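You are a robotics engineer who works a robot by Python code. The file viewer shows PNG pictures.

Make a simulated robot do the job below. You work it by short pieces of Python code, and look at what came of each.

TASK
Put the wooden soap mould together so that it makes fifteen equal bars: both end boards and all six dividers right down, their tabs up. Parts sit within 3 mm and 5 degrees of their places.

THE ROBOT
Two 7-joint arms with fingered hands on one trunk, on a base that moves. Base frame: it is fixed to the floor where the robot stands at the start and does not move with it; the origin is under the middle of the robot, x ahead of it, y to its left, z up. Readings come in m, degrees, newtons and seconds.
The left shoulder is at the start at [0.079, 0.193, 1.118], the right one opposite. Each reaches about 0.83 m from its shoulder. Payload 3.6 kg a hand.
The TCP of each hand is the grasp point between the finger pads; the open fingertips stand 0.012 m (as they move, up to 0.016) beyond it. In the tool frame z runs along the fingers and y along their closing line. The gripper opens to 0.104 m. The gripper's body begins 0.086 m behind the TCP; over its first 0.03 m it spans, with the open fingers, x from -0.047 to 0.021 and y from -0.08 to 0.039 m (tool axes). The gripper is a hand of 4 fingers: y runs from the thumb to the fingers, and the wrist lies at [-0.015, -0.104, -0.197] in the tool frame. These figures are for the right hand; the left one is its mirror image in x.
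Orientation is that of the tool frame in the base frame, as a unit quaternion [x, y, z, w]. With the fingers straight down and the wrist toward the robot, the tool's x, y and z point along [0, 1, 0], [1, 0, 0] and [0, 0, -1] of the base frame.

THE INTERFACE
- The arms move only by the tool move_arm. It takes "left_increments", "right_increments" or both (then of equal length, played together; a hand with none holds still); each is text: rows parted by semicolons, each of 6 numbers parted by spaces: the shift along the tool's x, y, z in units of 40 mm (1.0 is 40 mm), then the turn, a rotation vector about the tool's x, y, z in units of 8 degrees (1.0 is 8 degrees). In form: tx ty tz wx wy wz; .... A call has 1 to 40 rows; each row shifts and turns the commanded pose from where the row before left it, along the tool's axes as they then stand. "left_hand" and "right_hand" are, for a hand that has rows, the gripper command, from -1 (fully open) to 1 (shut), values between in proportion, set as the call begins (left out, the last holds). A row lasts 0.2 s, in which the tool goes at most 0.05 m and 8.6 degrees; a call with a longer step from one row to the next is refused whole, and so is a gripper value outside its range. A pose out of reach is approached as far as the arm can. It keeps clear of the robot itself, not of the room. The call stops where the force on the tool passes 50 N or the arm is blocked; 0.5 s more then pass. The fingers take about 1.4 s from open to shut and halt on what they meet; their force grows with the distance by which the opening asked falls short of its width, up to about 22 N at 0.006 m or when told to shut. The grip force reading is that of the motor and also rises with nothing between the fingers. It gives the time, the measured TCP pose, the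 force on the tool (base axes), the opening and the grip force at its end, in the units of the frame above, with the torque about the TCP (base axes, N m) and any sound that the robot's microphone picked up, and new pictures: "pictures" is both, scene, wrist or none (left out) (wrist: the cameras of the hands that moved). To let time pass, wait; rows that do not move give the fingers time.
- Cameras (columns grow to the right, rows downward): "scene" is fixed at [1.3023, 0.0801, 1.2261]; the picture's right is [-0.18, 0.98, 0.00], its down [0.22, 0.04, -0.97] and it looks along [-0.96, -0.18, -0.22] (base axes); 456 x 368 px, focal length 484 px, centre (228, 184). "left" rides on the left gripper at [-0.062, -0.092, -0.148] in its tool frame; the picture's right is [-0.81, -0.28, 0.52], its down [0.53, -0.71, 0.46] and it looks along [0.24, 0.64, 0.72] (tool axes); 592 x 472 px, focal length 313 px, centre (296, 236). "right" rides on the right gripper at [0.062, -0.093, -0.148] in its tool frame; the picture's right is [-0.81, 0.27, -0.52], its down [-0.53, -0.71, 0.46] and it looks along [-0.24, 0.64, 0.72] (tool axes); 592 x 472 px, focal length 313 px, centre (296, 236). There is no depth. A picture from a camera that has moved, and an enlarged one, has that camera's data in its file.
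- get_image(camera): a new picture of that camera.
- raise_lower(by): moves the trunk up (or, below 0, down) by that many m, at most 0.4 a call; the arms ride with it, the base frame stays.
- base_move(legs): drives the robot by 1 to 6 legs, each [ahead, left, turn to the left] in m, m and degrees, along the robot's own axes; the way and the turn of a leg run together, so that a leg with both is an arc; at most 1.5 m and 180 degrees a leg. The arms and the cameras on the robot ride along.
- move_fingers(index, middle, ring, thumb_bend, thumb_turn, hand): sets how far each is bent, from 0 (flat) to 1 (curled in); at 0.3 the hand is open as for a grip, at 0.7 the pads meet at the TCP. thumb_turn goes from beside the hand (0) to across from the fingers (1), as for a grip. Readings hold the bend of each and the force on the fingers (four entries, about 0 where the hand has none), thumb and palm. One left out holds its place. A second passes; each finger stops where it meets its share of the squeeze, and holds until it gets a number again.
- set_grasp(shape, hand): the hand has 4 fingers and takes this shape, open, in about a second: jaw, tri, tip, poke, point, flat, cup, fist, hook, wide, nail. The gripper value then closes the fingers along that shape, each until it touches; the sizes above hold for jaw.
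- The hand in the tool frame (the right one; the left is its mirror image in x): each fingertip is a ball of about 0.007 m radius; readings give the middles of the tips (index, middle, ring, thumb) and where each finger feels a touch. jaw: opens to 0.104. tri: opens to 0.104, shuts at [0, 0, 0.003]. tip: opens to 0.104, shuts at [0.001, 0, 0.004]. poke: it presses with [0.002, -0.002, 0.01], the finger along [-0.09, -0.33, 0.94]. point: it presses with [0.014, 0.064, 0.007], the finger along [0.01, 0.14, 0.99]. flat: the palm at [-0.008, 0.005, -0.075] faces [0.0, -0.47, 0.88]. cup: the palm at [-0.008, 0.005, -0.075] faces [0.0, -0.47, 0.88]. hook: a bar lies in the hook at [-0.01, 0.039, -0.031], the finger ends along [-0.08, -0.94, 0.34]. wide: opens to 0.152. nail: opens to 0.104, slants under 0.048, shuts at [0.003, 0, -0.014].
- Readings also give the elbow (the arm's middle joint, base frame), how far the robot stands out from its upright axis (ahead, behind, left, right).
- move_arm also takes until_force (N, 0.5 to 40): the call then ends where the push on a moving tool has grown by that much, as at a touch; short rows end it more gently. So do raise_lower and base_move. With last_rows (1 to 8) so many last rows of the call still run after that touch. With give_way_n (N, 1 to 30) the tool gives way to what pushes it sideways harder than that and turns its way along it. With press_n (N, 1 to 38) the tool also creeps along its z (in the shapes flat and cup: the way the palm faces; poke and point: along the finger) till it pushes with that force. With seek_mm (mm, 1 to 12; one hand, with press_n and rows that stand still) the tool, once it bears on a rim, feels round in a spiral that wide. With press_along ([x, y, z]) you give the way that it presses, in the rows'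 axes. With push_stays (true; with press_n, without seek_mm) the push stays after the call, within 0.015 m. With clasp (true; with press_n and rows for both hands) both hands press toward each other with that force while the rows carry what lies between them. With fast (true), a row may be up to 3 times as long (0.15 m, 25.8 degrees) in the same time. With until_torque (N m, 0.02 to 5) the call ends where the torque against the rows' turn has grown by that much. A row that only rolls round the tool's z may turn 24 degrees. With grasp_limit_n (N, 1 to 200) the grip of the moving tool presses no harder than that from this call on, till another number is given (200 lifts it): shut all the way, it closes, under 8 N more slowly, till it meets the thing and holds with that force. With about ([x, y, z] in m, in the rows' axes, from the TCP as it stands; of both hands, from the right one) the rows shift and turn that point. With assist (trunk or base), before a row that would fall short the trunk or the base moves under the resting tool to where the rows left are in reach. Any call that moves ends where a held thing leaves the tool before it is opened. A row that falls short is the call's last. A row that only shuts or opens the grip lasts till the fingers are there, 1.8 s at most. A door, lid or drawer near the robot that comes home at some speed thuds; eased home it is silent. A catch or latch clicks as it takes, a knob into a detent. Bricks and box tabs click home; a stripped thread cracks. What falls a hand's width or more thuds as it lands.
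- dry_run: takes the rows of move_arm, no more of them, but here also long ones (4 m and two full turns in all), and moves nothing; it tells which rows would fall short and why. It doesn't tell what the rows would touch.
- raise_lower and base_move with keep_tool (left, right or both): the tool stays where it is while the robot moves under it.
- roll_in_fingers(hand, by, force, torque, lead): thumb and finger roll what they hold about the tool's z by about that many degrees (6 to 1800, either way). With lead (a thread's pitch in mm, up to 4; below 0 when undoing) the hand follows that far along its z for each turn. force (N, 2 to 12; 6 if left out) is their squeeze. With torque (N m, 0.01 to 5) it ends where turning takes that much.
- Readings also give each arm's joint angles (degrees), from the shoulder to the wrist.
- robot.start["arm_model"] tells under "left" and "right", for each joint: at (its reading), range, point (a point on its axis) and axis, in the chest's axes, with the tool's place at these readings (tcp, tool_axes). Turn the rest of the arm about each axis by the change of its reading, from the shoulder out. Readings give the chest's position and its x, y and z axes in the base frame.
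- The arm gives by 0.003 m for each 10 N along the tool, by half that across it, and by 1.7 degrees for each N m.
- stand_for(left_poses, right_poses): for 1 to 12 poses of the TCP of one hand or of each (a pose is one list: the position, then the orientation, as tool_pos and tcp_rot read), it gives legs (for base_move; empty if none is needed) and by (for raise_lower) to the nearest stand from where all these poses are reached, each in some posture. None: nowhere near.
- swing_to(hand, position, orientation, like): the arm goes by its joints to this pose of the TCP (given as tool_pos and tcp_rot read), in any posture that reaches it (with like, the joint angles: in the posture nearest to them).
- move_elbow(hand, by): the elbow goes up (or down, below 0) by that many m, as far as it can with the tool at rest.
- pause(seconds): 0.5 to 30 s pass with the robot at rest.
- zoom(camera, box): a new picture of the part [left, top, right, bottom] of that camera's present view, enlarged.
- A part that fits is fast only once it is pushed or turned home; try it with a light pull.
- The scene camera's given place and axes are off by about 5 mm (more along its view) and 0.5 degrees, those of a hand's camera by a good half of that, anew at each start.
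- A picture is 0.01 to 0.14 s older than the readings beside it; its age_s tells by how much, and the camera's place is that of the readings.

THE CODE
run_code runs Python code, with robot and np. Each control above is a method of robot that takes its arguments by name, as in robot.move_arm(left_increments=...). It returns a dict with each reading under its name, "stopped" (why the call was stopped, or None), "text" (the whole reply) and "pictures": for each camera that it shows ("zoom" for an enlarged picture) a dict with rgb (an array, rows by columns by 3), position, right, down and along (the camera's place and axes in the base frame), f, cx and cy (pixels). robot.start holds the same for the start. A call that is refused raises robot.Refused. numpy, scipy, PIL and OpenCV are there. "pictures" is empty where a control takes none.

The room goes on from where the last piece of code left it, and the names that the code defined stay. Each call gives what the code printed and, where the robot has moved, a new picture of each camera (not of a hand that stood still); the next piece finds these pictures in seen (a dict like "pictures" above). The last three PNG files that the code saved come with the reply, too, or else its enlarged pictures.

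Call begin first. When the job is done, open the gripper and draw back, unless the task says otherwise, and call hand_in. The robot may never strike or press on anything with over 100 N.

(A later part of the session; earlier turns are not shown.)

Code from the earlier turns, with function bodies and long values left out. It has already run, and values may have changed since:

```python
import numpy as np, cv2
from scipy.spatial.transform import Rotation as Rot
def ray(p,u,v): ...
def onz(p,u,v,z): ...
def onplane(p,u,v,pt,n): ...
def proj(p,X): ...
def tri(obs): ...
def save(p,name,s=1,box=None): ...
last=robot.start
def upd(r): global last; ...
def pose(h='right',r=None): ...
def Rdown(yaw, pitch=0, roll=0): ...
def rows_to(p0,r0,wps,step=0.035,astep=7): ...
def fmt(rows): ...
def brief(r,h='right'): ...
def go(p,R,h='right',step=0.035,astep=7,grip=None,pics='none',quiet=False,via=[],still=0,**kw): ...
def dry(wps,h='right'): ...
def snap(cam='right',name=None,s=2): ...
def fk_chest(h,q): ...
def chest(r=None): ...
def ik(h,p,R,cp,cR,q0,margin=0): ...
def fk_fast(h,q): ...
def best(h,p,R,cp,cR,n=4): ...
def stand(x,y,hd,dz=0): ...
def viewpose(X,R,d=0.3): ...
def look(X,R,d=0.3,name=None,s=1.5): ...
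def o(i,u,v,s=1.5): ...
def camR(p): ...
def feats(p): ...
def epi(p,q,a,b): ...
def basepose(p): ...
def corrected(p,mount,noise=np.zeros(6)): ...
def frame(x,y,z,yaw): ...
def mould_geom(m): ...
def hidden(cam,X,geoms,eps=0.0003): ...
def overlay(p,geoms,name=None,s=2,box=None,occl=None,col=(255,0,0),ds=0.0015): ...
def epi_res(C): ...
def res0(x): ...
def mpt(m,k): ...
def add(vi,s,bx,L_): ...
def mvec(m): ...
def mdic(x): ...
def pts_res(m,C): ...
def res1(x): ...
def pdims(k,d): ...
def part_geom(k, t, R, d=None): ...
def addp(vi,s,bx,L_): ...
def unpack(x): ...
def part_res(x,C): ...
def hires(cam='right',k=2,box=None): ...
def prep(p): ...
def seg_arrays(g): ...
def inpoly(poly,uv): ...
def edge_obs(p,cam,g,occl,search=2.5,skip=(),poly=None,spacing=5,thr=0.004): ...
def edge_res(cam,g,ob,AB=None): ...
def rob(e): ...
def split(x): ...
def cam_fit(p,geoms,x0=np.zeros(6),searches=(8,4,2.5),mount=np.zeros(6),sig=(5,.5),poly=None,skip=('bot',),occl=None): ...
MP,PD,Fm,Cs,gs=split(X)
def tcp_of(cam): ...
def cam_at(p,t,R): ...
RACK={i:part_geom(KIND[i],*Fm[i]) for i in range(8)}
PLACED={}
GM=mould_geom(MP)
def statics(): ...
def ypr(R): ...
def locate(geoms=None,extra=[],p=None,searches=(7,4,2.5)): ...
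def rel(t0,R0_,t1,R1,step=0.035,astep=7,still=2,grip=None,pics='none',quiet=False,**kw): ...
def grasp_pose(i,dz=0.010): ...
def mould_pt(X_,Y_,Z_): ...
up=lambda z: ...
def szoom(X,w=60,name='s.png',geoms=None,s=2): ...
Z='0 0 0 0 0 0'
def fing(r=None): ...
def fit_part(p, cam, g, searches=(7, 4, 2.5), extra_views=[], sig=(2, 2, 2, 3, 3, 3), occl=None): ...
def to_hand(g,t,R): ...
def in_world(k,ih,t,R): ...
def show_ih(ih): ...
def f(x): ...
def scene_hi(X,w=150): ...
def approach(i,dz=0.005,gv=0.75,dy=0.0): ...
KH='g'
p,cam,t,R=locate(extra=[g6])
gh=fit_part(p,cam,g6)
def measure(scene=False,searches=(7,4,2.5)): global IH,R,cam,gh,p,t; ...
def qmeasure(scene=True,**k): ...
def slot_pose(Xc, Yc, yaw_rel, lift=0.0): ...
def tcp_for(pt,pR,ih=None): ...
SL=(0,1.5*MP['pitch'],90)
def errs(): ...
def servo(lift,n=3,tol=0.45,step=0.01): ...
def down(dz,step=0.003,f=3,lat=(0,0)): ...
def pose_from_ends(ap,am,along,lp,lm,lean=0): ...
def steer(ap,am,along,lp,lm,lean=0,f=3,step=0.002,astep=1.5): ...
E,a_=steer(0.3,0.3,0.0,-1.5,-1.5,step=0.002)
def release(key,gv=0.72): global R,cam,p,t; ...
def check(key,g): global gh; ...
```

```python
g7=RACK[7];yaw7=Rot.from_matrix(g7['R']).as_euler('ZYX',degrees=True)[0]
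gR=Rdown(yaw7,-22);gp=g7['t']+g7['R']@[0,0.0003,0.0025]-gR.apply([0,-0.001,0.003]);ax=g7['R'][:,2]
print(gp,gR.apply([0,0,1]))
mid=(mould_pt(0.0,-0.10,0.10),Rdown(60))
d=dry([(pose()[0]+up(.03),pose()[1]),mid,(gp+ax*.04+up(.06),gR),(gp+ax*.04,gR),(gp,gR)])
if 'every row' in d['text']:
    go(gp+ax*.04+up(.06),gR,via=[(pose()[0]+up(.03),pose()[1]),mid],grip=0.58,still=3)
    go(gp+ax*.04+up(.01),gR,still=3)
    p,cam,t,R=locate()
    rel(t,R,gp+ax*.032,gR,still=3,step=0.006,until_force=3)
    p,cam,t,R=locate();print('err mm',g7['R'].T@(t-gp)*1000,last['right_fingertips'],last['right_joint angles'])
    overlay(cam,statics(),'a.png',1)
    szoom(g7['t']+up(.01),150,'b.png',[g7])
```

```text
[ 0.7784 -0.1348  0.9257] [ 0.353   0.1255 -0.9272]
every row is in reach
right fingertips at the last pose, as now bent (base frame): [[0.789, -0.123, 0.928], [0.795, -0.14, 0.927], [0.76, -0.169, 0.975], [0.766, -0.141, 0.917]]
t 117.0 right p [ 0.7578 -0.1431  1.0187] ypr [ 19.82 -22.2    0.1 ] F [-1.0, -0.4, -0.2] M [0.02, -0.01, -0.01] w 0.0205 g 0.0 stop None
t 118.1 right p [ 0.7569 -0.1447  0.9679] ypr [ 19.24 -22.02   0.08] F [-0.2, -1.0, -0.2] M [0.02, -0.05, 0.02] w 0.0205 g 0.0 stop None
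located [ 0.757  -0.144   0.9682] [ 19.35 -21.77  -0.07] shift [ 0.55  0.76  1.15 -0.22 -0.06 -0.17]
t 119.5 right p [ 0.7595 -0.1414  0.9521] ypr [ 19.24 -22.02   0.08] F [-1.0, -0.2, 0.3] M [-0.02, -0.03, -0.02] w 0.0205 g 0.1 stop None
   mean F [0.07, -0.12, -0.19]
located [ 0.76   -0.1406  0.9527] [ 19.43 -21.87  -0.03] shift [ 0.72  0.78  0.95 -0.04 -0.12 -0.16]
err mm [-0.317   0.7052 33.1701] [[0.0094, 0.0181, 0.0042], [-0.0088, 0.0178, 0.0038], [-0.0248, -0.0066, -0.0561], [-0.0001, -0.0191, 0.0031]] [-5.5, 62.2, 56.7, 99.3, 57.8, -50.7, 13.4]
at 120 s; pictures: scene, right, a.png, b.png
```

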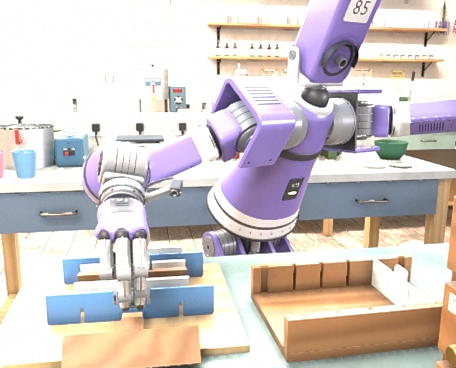

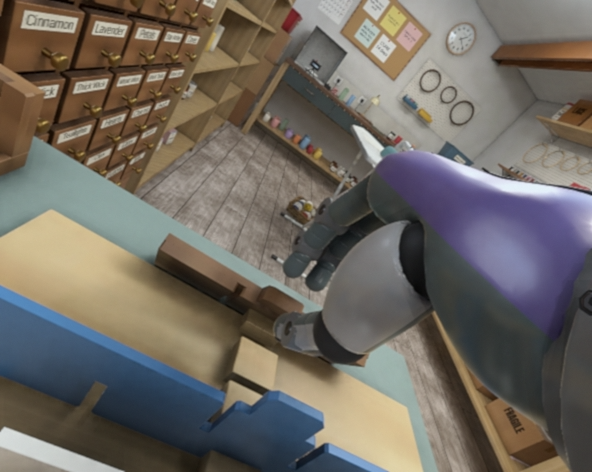

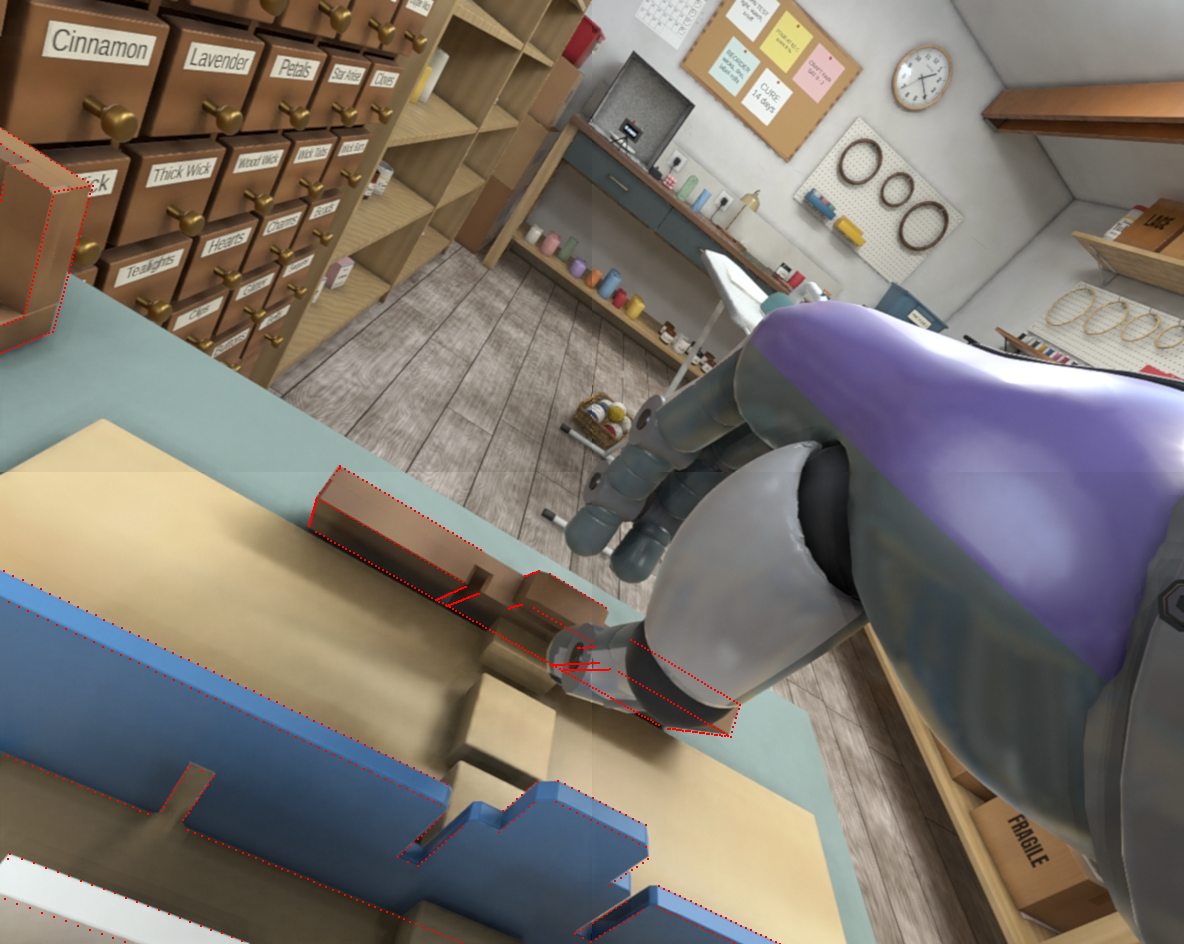

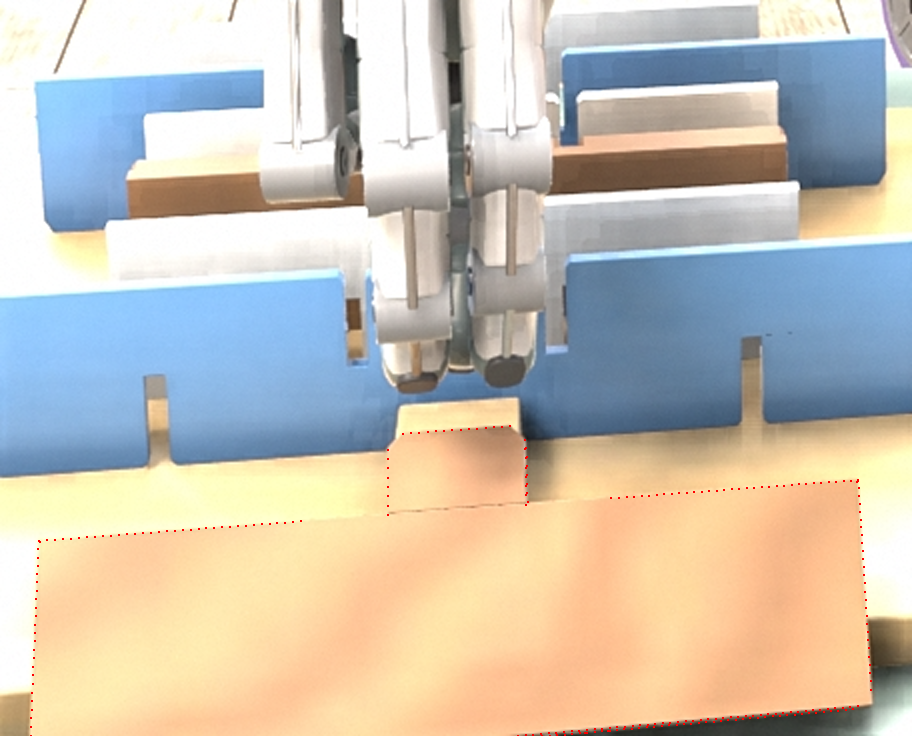

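```python
r=rel(t,R,gp,gR,still=3,step=0.004,until_force=2.5);fing()
p,cam,t,R=locate();print('err mm',g7['R'].T@(t-gp)*1000)
if not r['stopped']:
    r=upd(robot.move_arm(right_increments=';'.join([Z]*6),right_hand=1,grasp_limit_n=7,pictures='none'));brief(r);fing()
    g7=RACK.pop(7);KH='e';IH=to_hand(g7,t,R);measure(True,searches=(12,7,4,2.5))
    r=upd(robot.pause(seconds=1.5));qmeasure()
overlay(cam,[gh],'a.png',2,(280,400,800,850))
szoom(g7['t']+up(.01),150,'b.png',[gh])
```

```text
t 122.2 right p [ 0.7791 -0.136   0.9252] ypr [ 19.98 -22.04   0.09] F [0.3, -0.1, 0.1] M [0.04, -0.02, 0.0] w 0.0205 g 0.1 stop None
   mean F [-0.16, 0.11, -0.46]
   tips [[0.0094, 0.0181, 0.0042], [-0.0088, 0.0178, 0.0038], [-0.0248, -0.0066, -0.0561], [-0.0001, -0.0191, 0.0031]] ff [0.1, 0.0, 0.0, 0.0, 0.0, 0.0] {}
located [ 0.7786 -0.1349  0.9256] [ 19.81 -21.79  -0.03] shift [ 0.11  1.48  1.07 -0.29  0.02 -0.07]
err mm [ 0.1149 -0.0999 -0.139 ]
t 124.3 right p [ 0.7794 -0.1359  0.9253] ypr [ 19.8  -22.14   0.2 ] F [0.8, 0.6, 1.2] M [0.04, -0.03, -0.01] w 0.0049 g 7.2 stop None
   tips [[0.0089, 0.0092, 0.0053], [-0.0083, 0.0086, 0.0048], [-0.0253, -0.0045, -0.065], [-0.0011, -0.0121, 0.0038]] ff [4.9, 3.6, 0.0, 0.0, 6.9, 0.0] {'right_touch': [[0.0084, 0.0045, 0.0065], [-0.0092, 0.0052, 0.0054], None, [0.0, -0.008, 0.0017]]}
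located [ 0.7788 -0.1346  0.9266] [ 19.88 -22.27  -0.04] shift [-0.64  1.14  0.83  0.11  0.16 -0.1 ]
  part fit [-0.42  0.04 -0.79  0.07  0.87  0.12] n 426 med 0.19 sd [0.03 0.05 0.05 0.05 0.09 0.03]
  in hand mm [-0.16 -0.8   6.2 ] rot(tool xyz) [-12.3   -0.01   0.09]
  part ypr [ 19.79 -34.57  -0.01] [ 0.7804 -0.1342  0.9205]
125.8 ih [-0.15 -0.77  6.24] [-12.27   0.01   0.08] ypr [ 19.8  -34.55  -0.02] g 6.9
at 126 s; pictures: scene, right, a.png, b.png
```

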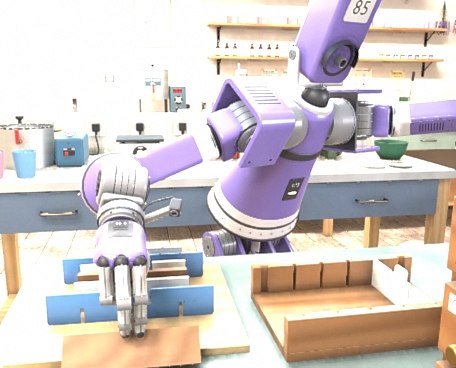

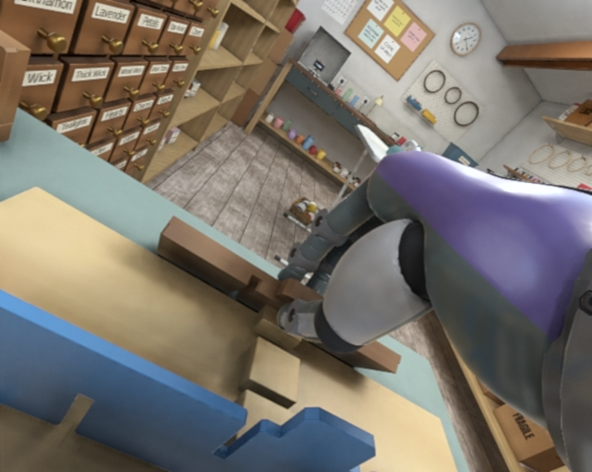

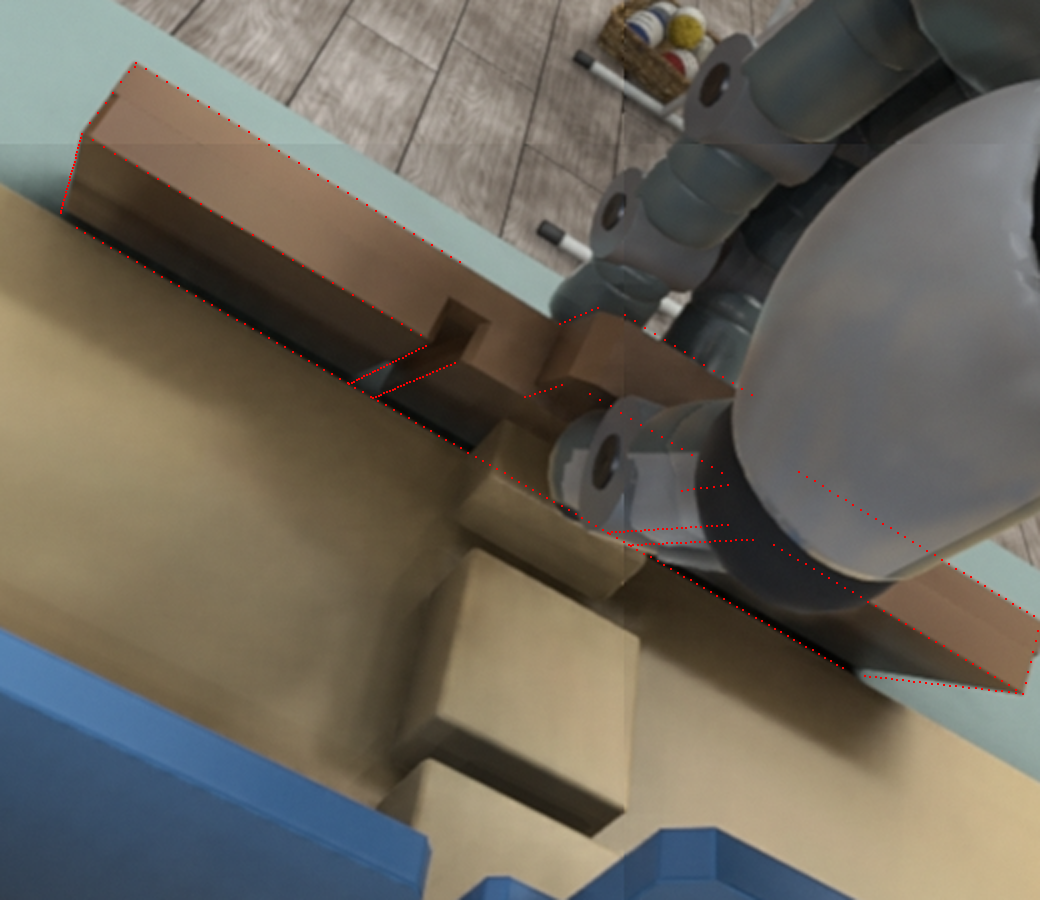

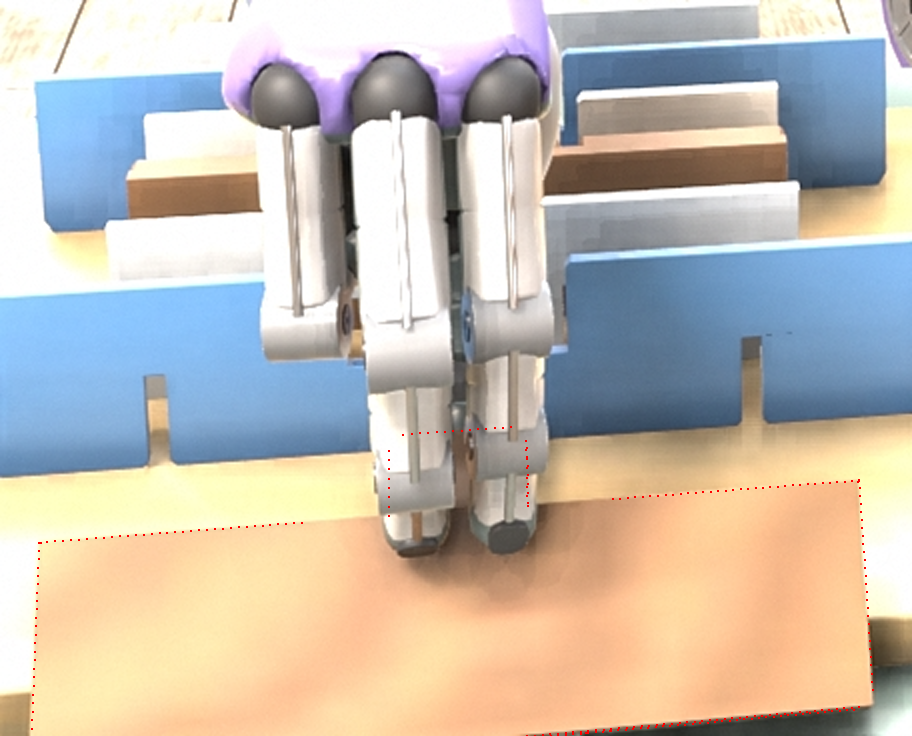

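```python
ZT=MP['z']-MP['H']-MP['B'];print('table',ZT)
def bottom(g): 
    l,ht,h=pdims(g['kind'],PD);return Fm[7][1].T@(g['t']+g['R']@[-ht,0,-h]-Fm[7][0])+[0,0,Fm[7][0][2]-ZT]
print(bottom(gh))
def lean_to(lean,Xb,zb):
    l,ht,h=pdims(KH,PD);pR=Rot.from_euler('ZYX',[19.7,lean,0],degrees=True)
    b=Fm[7][0]+Fm[7][1]@[Xb,0.002,0];b[2]=ZT+zb
    t1,R1=tcp_for(b-pR.apply([-ht,0,-h]),pR)
    r=rel(t,R,t1,R1,step=0.004,astep=3,still=2,quiet=True,until_force=4)
    if r['stopped']:print(r['stopped'])
    qmeasure(searches=(20,12,7,4,2.5));print('   bottom',bottom(gh),ypr(R),last.get('right_mean force'))
lean_to(-24,0.036,0.002)
overlay(cam,[gh],'a.png',2,(280,400,800,850))
szoom(gh['t']+up(.0),150,'b.png',[gh])
```

```text
table 0.8831821763539648
[ 0.0358  0.0028 -0.0028]
127.3 ih [-0.25 -0.13  8.45] [-5.79 -0.11 -1.62] ypr [ 21.65 -17.23  -0.56] g 6.5
   bottom [0.0315 0.0016 0.    ] [ 19.95 -11.45  -0.03] [-0.03, -0.28, -0.85]
at 127 s; pictures: scene, right, a.png, b.png
```

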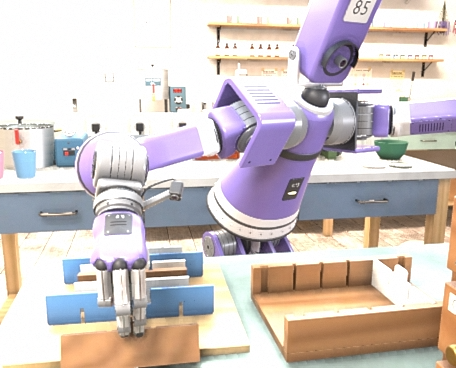

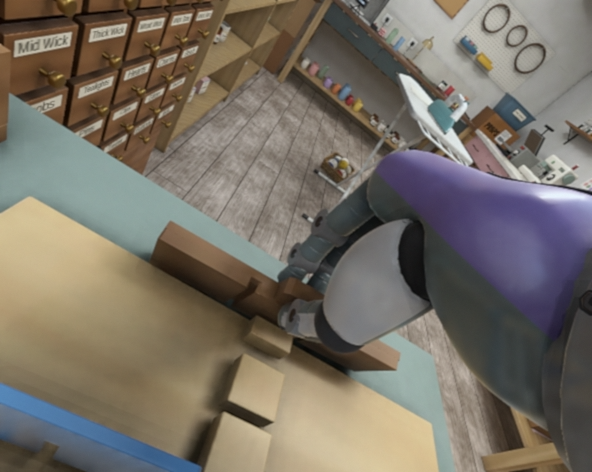

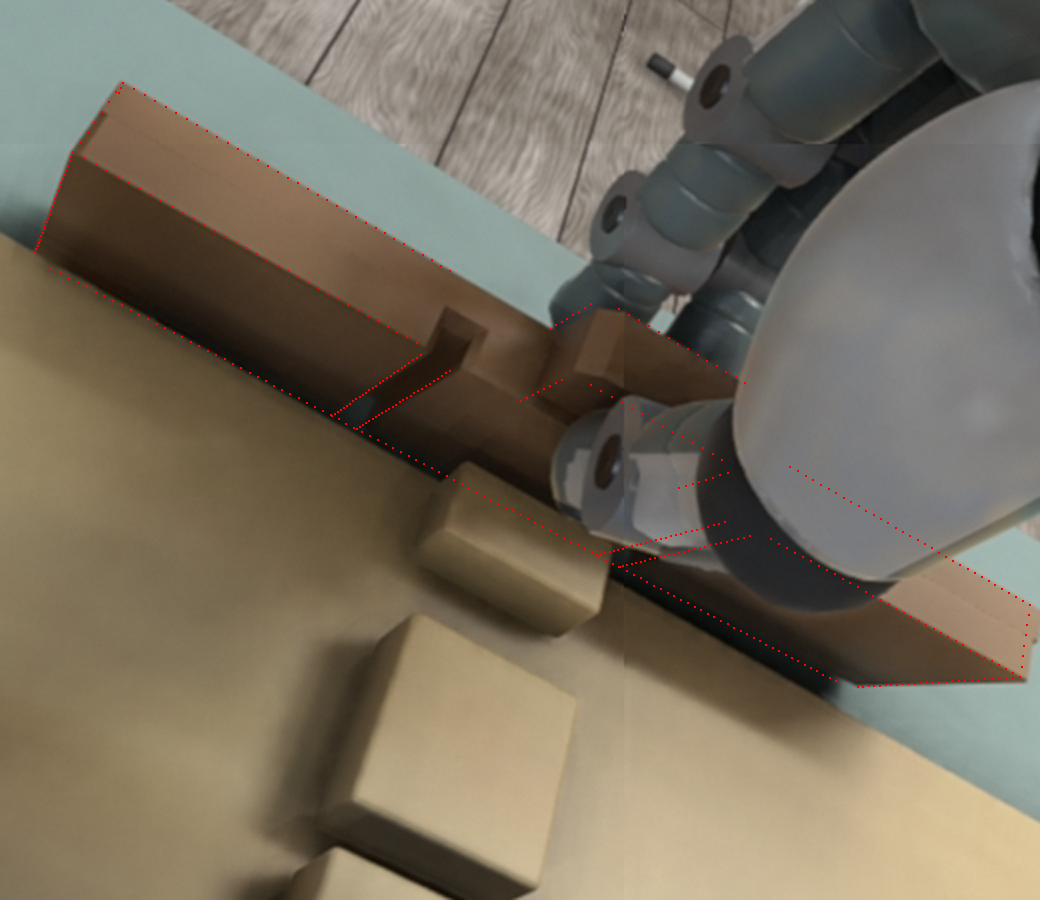

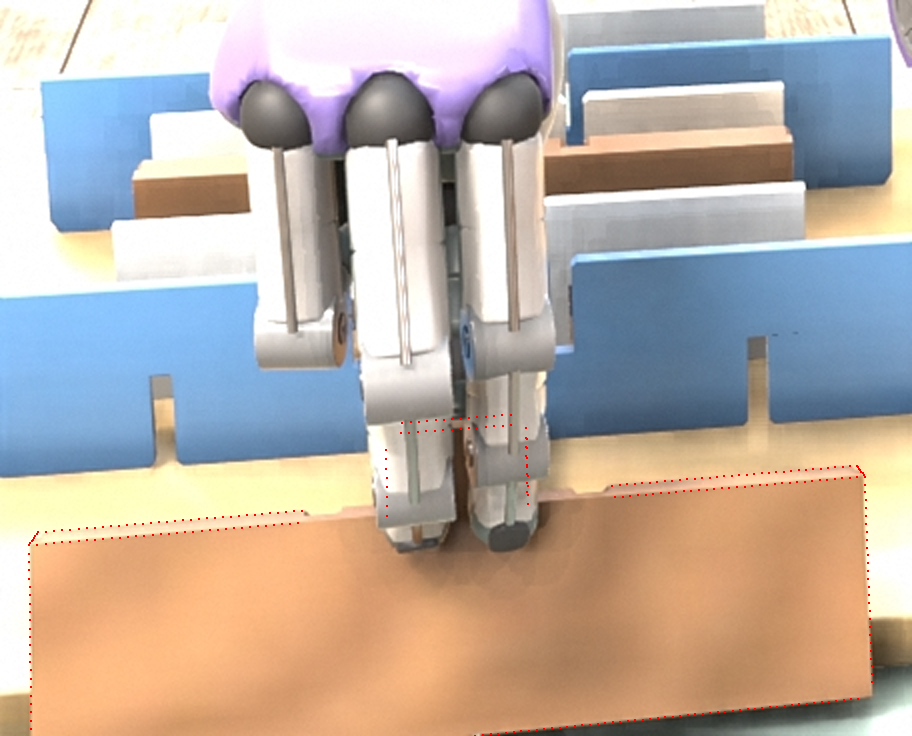

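```python
fing()
r=upd(robot.pause(seconds=1.5));qmeasure();print(bottom(gh),r['right_mean force'])
lean_to(-4,0.037,0.003);fing()
for i in range(3):
    r=upd(robot.pause(seconds=1.5));qmeasure();print(bottom(gh),r['right_mean force'])
fing()
overlay(cam,[gh],'a.png',2,(280,400,800,850))
szoom(gh['t']+up(.0),150,'b.png',[gh])
```

```text
tips [[0.0089, 0.0092, 0.0053], [-0.0083, 0.0086, 0.0048], [-0.0253, -0.0045, -0.065], [-0.0011, -0.0121, 0.0038]] ff [3.5, 3.0, 0.1, 0.0, 7.5, 0.0] {'right_touch': [[0.0098, 0.0039, 0.0043], [-0.009, 0.0039, 0.0049], None, [0.0002, -0.0069, 0.0036]]}
128.8 ih [-0.41 -0.34  8.05] [-5.99 -0.11 -1.63] ypr [ 21.66 -17.46  -0.55] g 6.6
[0.0315 0.0015 0.0003] [-0.11, 0.01, -0.47]
130.3 ih [-0.35 -1.16  6.6 ] [-7.06 -0.17 -1.76] ypr [19.31 -5.35 -0.14] g 6.5
   bottom [0.0372 0.0012 0.0025] [17.54  1.7   0.09] [0.01, -0.24, -0.72]
   tips [[0.0089, 0.0092, 0.0053], [-0.0083, 0.0086, 0.0048], [-0.0253, -0.0045, -0.065], [-0.0011, -0.0121, 0.0038]] ff [3.6, 3.1, 0.0, 0.1, 7.4, 0.0] {'right_touch': [[0.0086, 0.0038, 0.0052], [-0.0093, 0.0035, 0.0043], None, [0.0009, -0.0069, 0.004]]}
131.8 ih [-0.29 -1.24  6.46] [-7.09 -0.2  -1.74] ypr [19.28 -5.52 -0.18] g 7.0
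[0.0374 0.0014 0.0029] [0.08, 0.09, -0.8]
133.3 ih [-0.21 -1.37  6.49] [-7.27  0.98 -5.09] ypr [22.57 -5.74  0.88] g 6.4
[0.0375 0.0022 0.0029] [0.05, -0.07, -0.64]
134.8 ih [ 0.39 -1.4   6.63] [-7.07  1.44 -1.88] ypr [19.32 -5.52  1.46] g 7.1
[0.0373 0.0033 0.0028] [0.07, -0.14, -0.65]
   tips [[0.0102, 0.0085, 0.0043], [-0.0094, 0.009, 0.0039], [-0.0253, -0.0045, -0.065], [-0.0003, -0.0114, 0.0031]] ff [3.5, 2.7, 0.0, 0.0, 7.0, 0.0] {'right_touch': [[0.0089, 0.0041, 0.0049], [-0.0086, 0.004, 0.0047], None, [-0.0003, -0.0077, 0.0037]]}
at 135 s; pictures: scene, right, a.png, b.png
```

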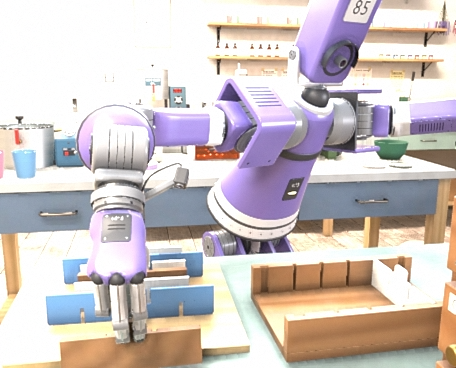

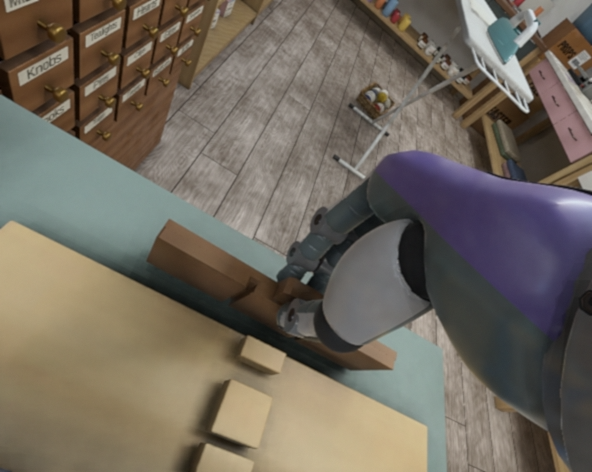

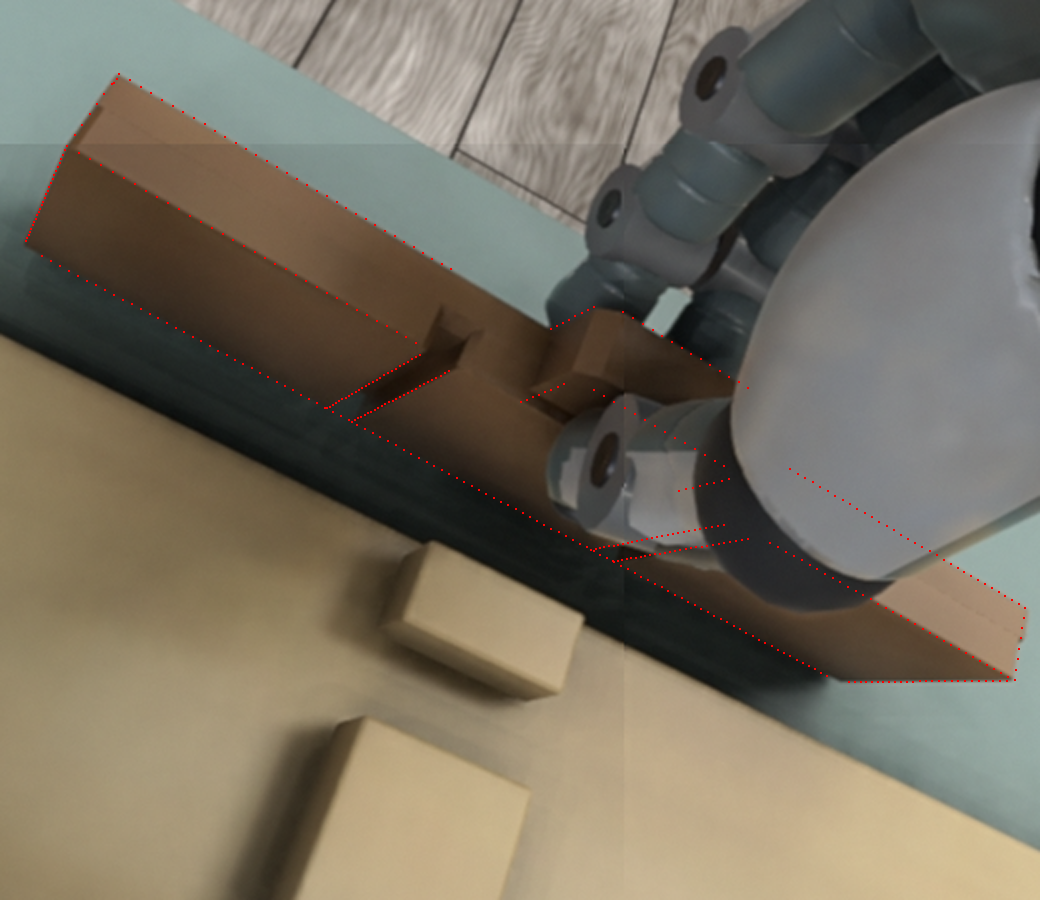

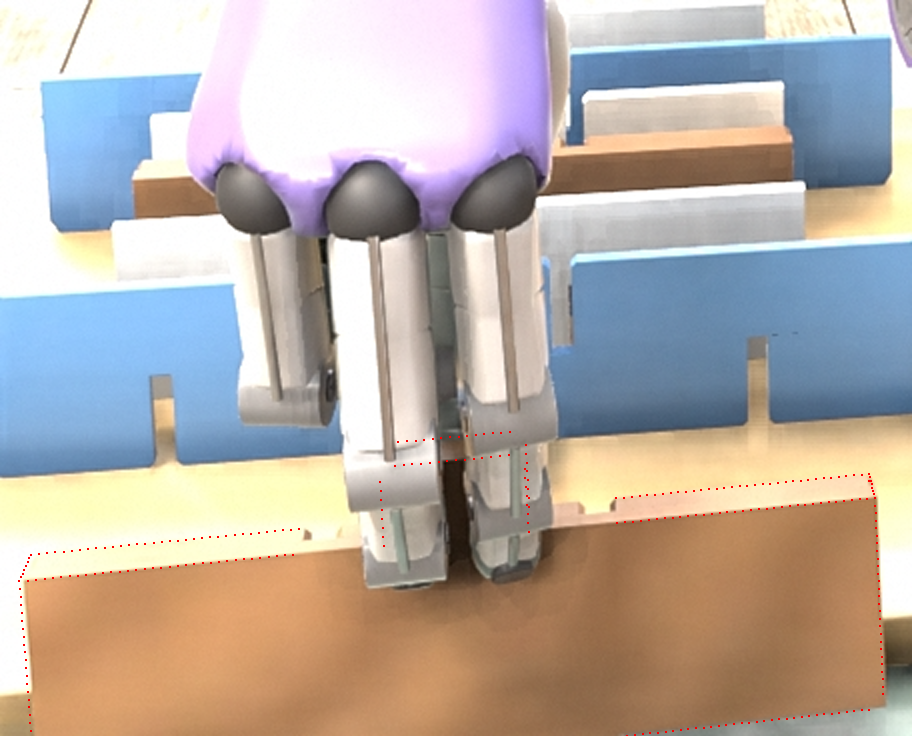

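```python
SL=(0,MP['e'],90)
def carry(lift=0.08,mid_yaw=60,zup=1.03):
    t0,R0_=pose()
    t1,R1=tcp_for(*slot_pose(*SL,lift=lift))
    a0=np.r_[t0[:2],zup];m_=mould_pt(0.0,-0.10,0);m_[2]=zup+.005
    mid=(m_,Rdown(mid_yaw)*Rot.from_euler('x',ypr(R1)[1],degrees=True))
    d=dry([(a0,R0_),mid,(t1,R1),tcp_for(*slot_pose(*SL))])
    if 'every row' not in d['text']: return False
    r=go(a0,R0_,step=0.012,still=1)
    if r['stopped']: return False
    r=go(t1,R1,via=[mid],step=0.02,astep=5,still=3);print(last['right_joint angles'],last['right_elbow']);fing()
    if r['stopped']: return False
    qmeasure(True,searches=(20,12,7,4,2.5));errs()
    return True
def show(s=130):
    overlay(cam,[gh,GM],'a.png',2,(200,400,820,850),occl=statics()+[gh])
    z=szoom(gh['t']+up(-.02),s,None);overlay(z,[gh,GM],'b.png',2,occl=statics()+[gh])
if carry():
    servo(0.056,1);show()
```

```text
every row is in reach
right fingertips at the last pose, as now bent (base frame): [[0.559, 0.268, 0.942], [0.577, 0.274, 0.942], [0.592, 0.275, 1.013], [0.575, 0.252, 0.946]]
t 136.8 right p [ 0.805  -0.1269  1.0291] ypr [17.5   2.02  0.23] F [0.7, 0.2, -0.9] M [-0.02, 0.04, -0.03] w 0.0053 g 7.3 stop None
t 142.3 right p [0.5701 0.2634 1.0268] ypr [109.53   6.8   -1.63] F [0.4, 0.9, -0.7] M [0.03, -0.01, -0.01] w 0.0054 g 6.8 stop None
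[-28.0, 135.3, 59.7, 76.5, 131.8, -64.1, -44.4] [0.4847, -0.0716, 1.2345]
   tips [[0.0089, 0.0083, 0.0038], [-0.0094, 0.009, 0.0039], [-0.0253, -0.0045, -0.065], [-0.0003, -0.0114, 0.0031]] ff [3.4, 2.9, 0.0, 0.0, 6.9, 0.0] {'right_touch': [[0.0087, 0.0034, 0.0049], [-0.0079, 0.0038, 0.0051], None, [-0.0006, -0.0073, 0.0044]]}
142.3 ih [-0.12 -1.7   6.22] [-6.67  1.9  -2.52] ypr [112.26   0.13   0.48] g 6.8
  ends (across,along,lift) mm +: [-0.6  0.8 81.3]  -: [ 1.3  0.8 79.9] tilt(roll,lean,yaw) [0.5 0.1 0.7] F [0.28, 0.17, -0.85] g 6.8
144.1 ih [-0.1  -1.72  6.13] [-6.82  1.84 -2.48] ypr [111.7    0.1   -0.11] g 7.4
  ends (across,along,lift) mm +: [-1.2 -0.6 55.8]  -: [-0.9 -0.6 56.1] tilt(roll,lean,yaw) [-0.1  0.1  0.1] F [0.11, -0.04, -0.79] g 7.4
at 144 s; pictures: scene, right, a.png, b.png
```

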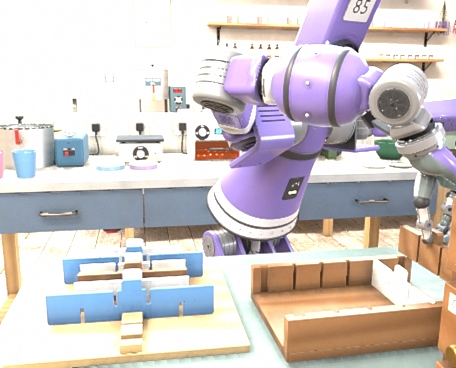

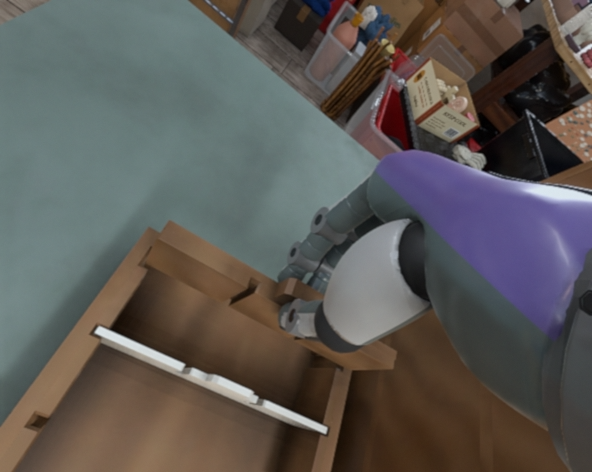

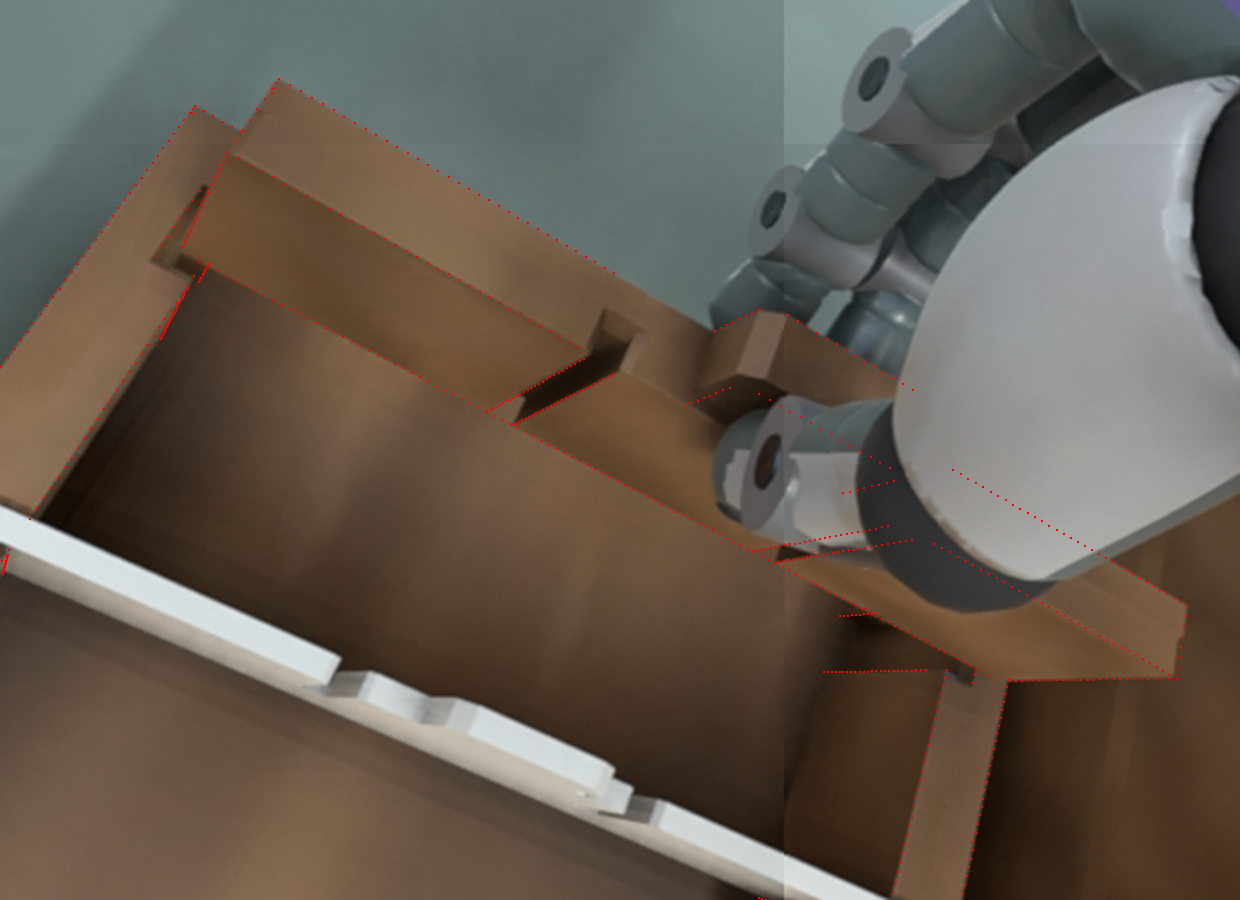

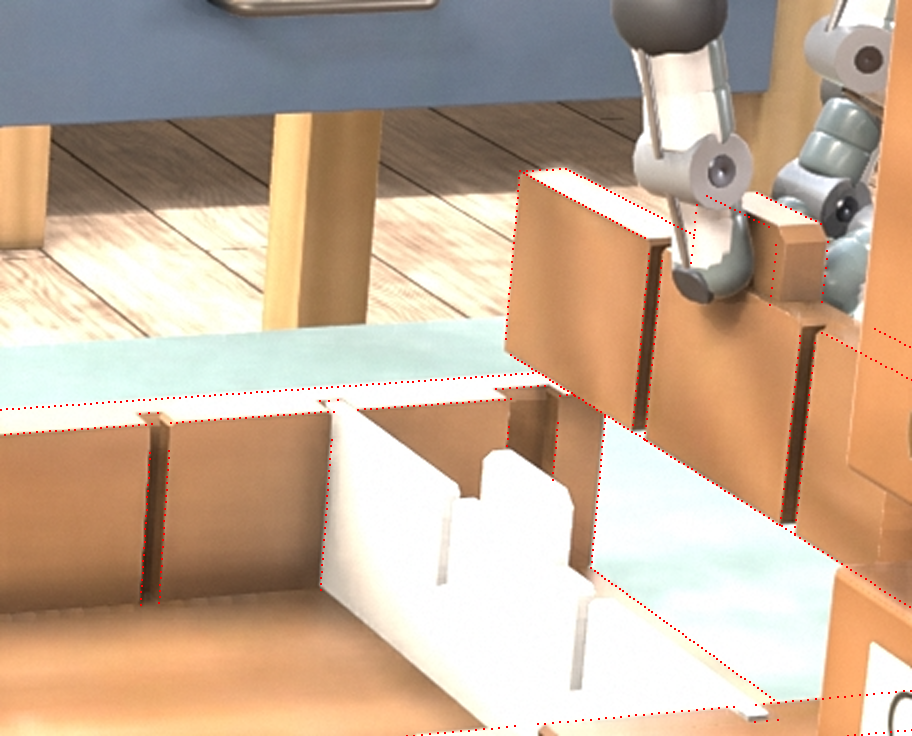

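```python
def scene_poly(z):
    u=(434-228)/483.5*z['f']+z['cx'];return np.array([(u,-5),(2000,-5),(2000,500),(u,500)]) if u<456 else None
def measure(scene=False,searches=(7,4,2.5)):
    global IH,gh,p,cam,t,R
    p,cam,t,R=locate(extra=[in_world(KH,IH,*pose())])
    ex=[]
    if scene:
        zs=scene_hi(in_world(KH,IH,t,R)['t']+up(-.02),170);ex=[(zs,zs,scene_poly(zs))]
    gh=fit_part(p,cam,in_world(KH,IH,t,R),searches=searches,extra_views=ex);IH=to_hand(gh,t,R);show_ih(IH)
    print('  part ypr',np.round(Rot.from_matrix(gh['R']).as_euler('ZYX',degrees=True),2),gh['t'])
def steer(ap,am,along,lp,lm,lean=0,f=3,step=0.002,astep=1.5):
    t1,R1=tcp_for(*pose_from_ends(ap,am,along,lp,lm,lean))
    r=rel(t,R,t1,R1,step=step,astep=astep,still=2,quiet=True,until_force=f)
    if r['stopped']:print(r['stopped'][:80])
    qmeasure(searches=(14,8,4,2.5));return errs()
def enter(ac=0.3,al=0.0,hover=47,tol=0.7,n=5,to=41):
    for i in range(n):
        E,a_=steer(ac,ac,al,hover,hover,step=0.003)
        if np.abs(E[:,0]-ac).max()<tol and abs(E[0,1]-al)<tol+.2 and abs(a_[0])<0.8: break
    else: return False
    E,a_=steer(ac,ac,al,to,to,step=0.003)
    return E[:,2].max()<to+1.8
def slide(ac=0.3,al=0.0,lifts=(33,20,8)):
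    for lift in lifts:
        E,a_=steer(ac,ac,al,lift,lift,step=0.003)
        if np.abs(E[:,2]-lift).max()>2.5: return False
    E,a_=steer(ac,ac,al,-1.5,-1.5,step=0.002)
    return E[:,2].max()<1.5
ok=enter();print(ok)
if ok: ok=slide();print(ok)
show()
```

```text
145.4 ih [-0.07 -1.66  6.26] [-6.75  1.8  -2.45] ypr [111.68   0.17  -0.1 ] g 6.7
  ends (across,along,lift) mm +: [-1.3 -0.8 46.6]  -: [-1.  -0.8 46.9] tilt(roll,lean,yaw) [-0.1  0.2  0.1] F [-0.11, -0.15, -0.89] g 6.7
146.2 ih [-0.08 -1.7   6.19] [-6.76  1.83 -2.46] ypr [111.7    0.2   -0.12] g 7.4
  ends (across,along,lift) mm +: [ 0.   0.9 47.3]  -: [ 0.4  0.9 47.7] tilt(roll,lean,yaw) [-0.1  0.2  0.1] F [0.04, 0.15, -1.13] g 7.4
147.2 ih [-0.1 -1.7  6.2] [-6.75  1.89 -2.49] ypr [111.19  -0.46   0.34] g 6.8
  ends (across,along,lift) mm +: [ 1.4  0.3 47.5]  -: [ 0.3  0.3 46.5] tilt(roll,lean,yaw) [ 0.3 -0.5 -0.4] F [0.44, -0.07, -0.45] g 6.8
148.3 ih [-0.12 -1.48  6.11] [-5.98  0.92 -1.5 ] ypr [110.75   0.91  -1.09] g 6.9
  ends (across,along,lift) mm +: [ 0.9 -1.1 45.2]  -: [-1.4 -1.1 48.4] tilt(roll,lean,yaw) [-1.1  0.9 -0.8] F [-0.1, -0.22, -0.57] g 6.9
149.2 ih [-0.1  -1.19  6.5 ] [-5.62  0.66 -1.37] ypr [111.16   0.61  -0.37] g 6.8
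  ends (across,along,lift) mm +: [ 1.2  0.6 46. ]  -: [ 0.   0.6 47.1] tilt(roll,lean,yaw) [-0.4  0.6 -0.4] F [-0.52, -0.14, -0.39] g 6.8
False
at 149 s; pictures: scene, right, a.png, b.png
```

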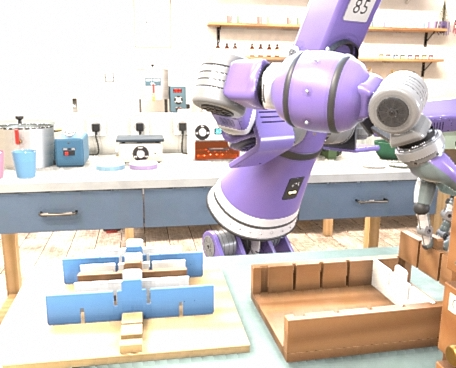

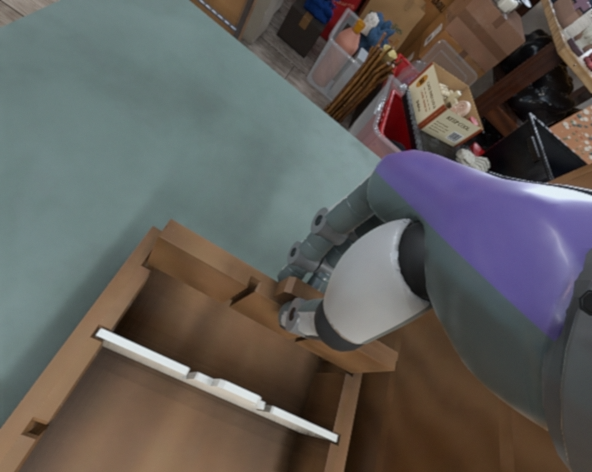

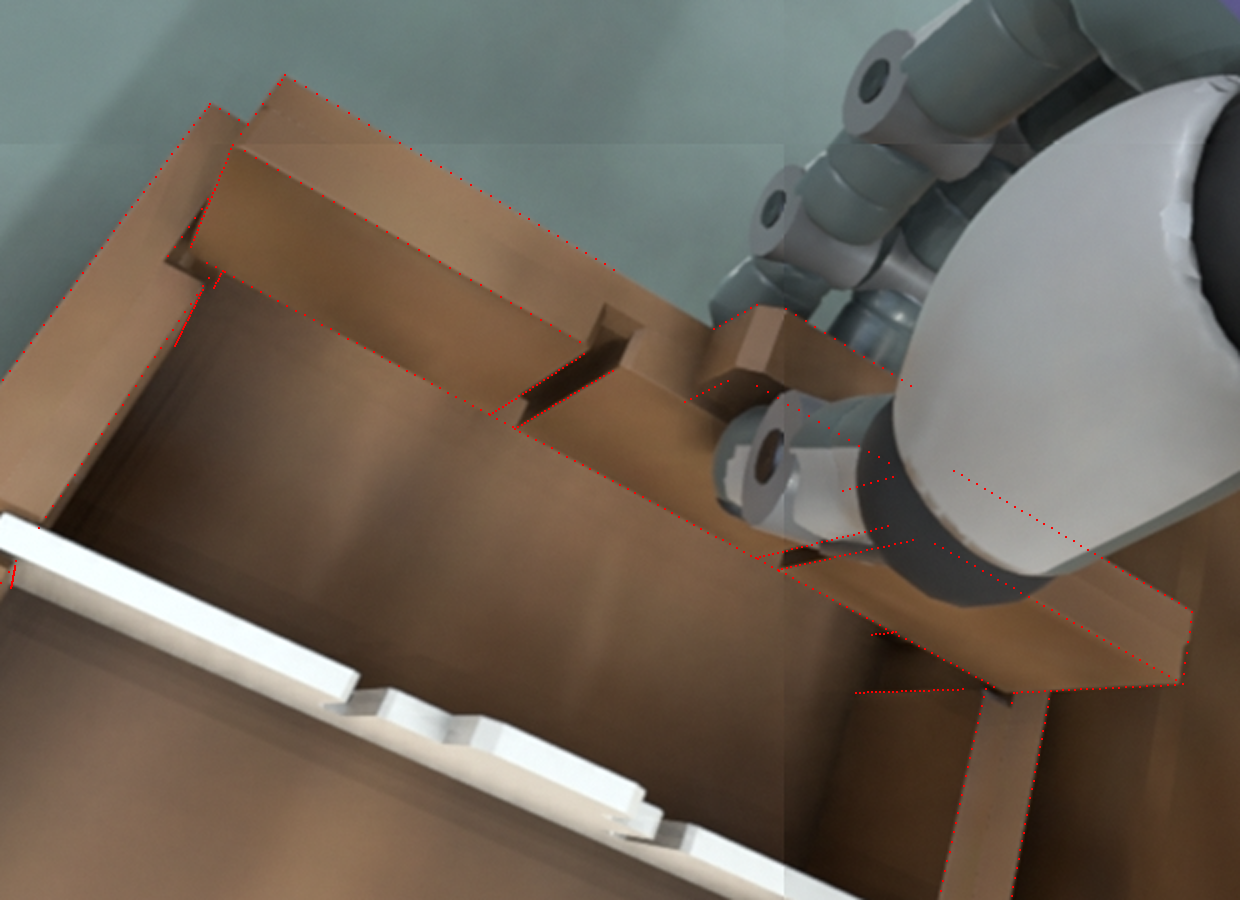

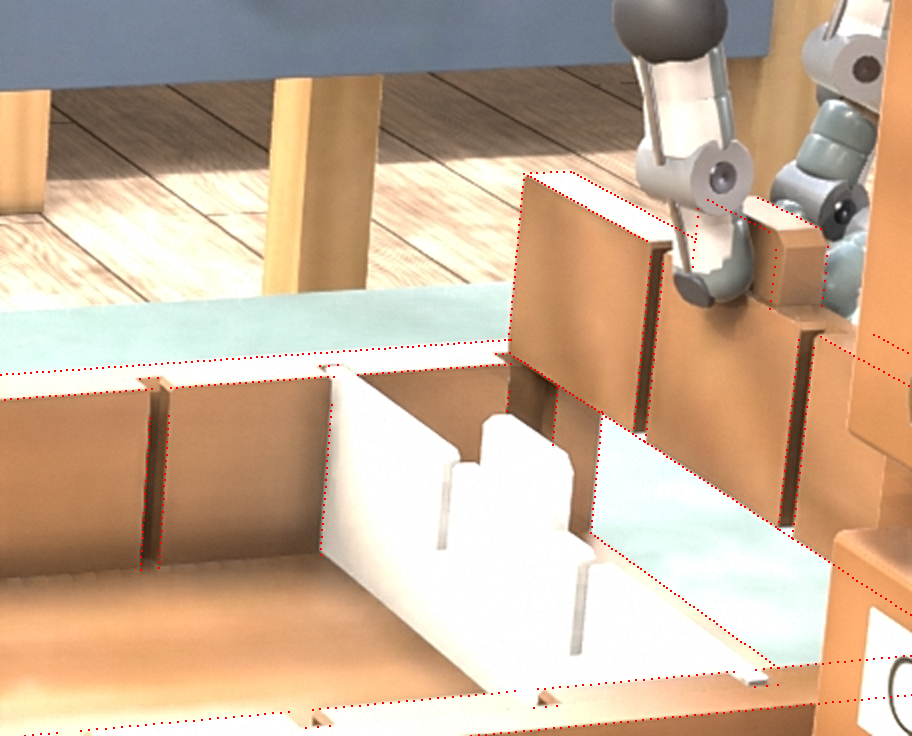

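```python
E,a_=steer(0.7,0.15,0.4,41,41,step=0.003,lean=0.4)
ok=E[:,2].max()<43
if ok: ok=slide();print(ok)
show()
```

```text
150.3 ih [-0.07 -1.22  6.41] [-5.97  0.73 -1.27] ypr [111.55   0.13   0.16] g 7.4
  ends (across,along,lift) mm +: [-0.3 -0.2 41.2]  -: [-0.3 -0.2 40.7] tilt(roll,lean,yaw) [ 0.2  0.1 -0. ] F [-0.12, -0.03, -0.72] g 7.4
151.6 ih [-0.06 -1.14  6.57] [-5.36  0.48 -1.2 ] ypr [111.51   0.27  -0.21] g 6.7
  ends (across,along,lift) mm +: [ 0.4 -0.6 32.6]  -: [ 0.2 -0.6 33.3] tilt(roll,lean,yaw) [-0.2  0.3 -0.1] F [-0.19, -0.41, -0.95] g 6.7
153.2 ih [-0.02 -1.18  6.58] [-4.96  0.42 -1.21] ypr [111.51   0.68  -0.19] g 6.8
  ends (across,along,lift) mm +: [ 0.3  0.1 19.5]  -: [ 0.1  0.1 20.1] tilt(roll,lean,yaw) [-0.2  0.7 -0.1] F [-0.3, -0.22, -0.85] g 6.8
154.6 ih [ 0.35 -2.14  5.09] [-4.39 -1.58 -0.13] ypr [110.46   0.61  -2.09] g 6.7
  ends (across,along,lift) mm +: [ 0.7 -0.9  7.6]  -: [-2.4 -0.8 13.6] tilt(roll,lean,yaw) [-2.1  0.6 -1.1] F [0.71, 0.06, -1.18] g 6.7
False
at 155 s; pictures: scene, right, a.png, b.png
```

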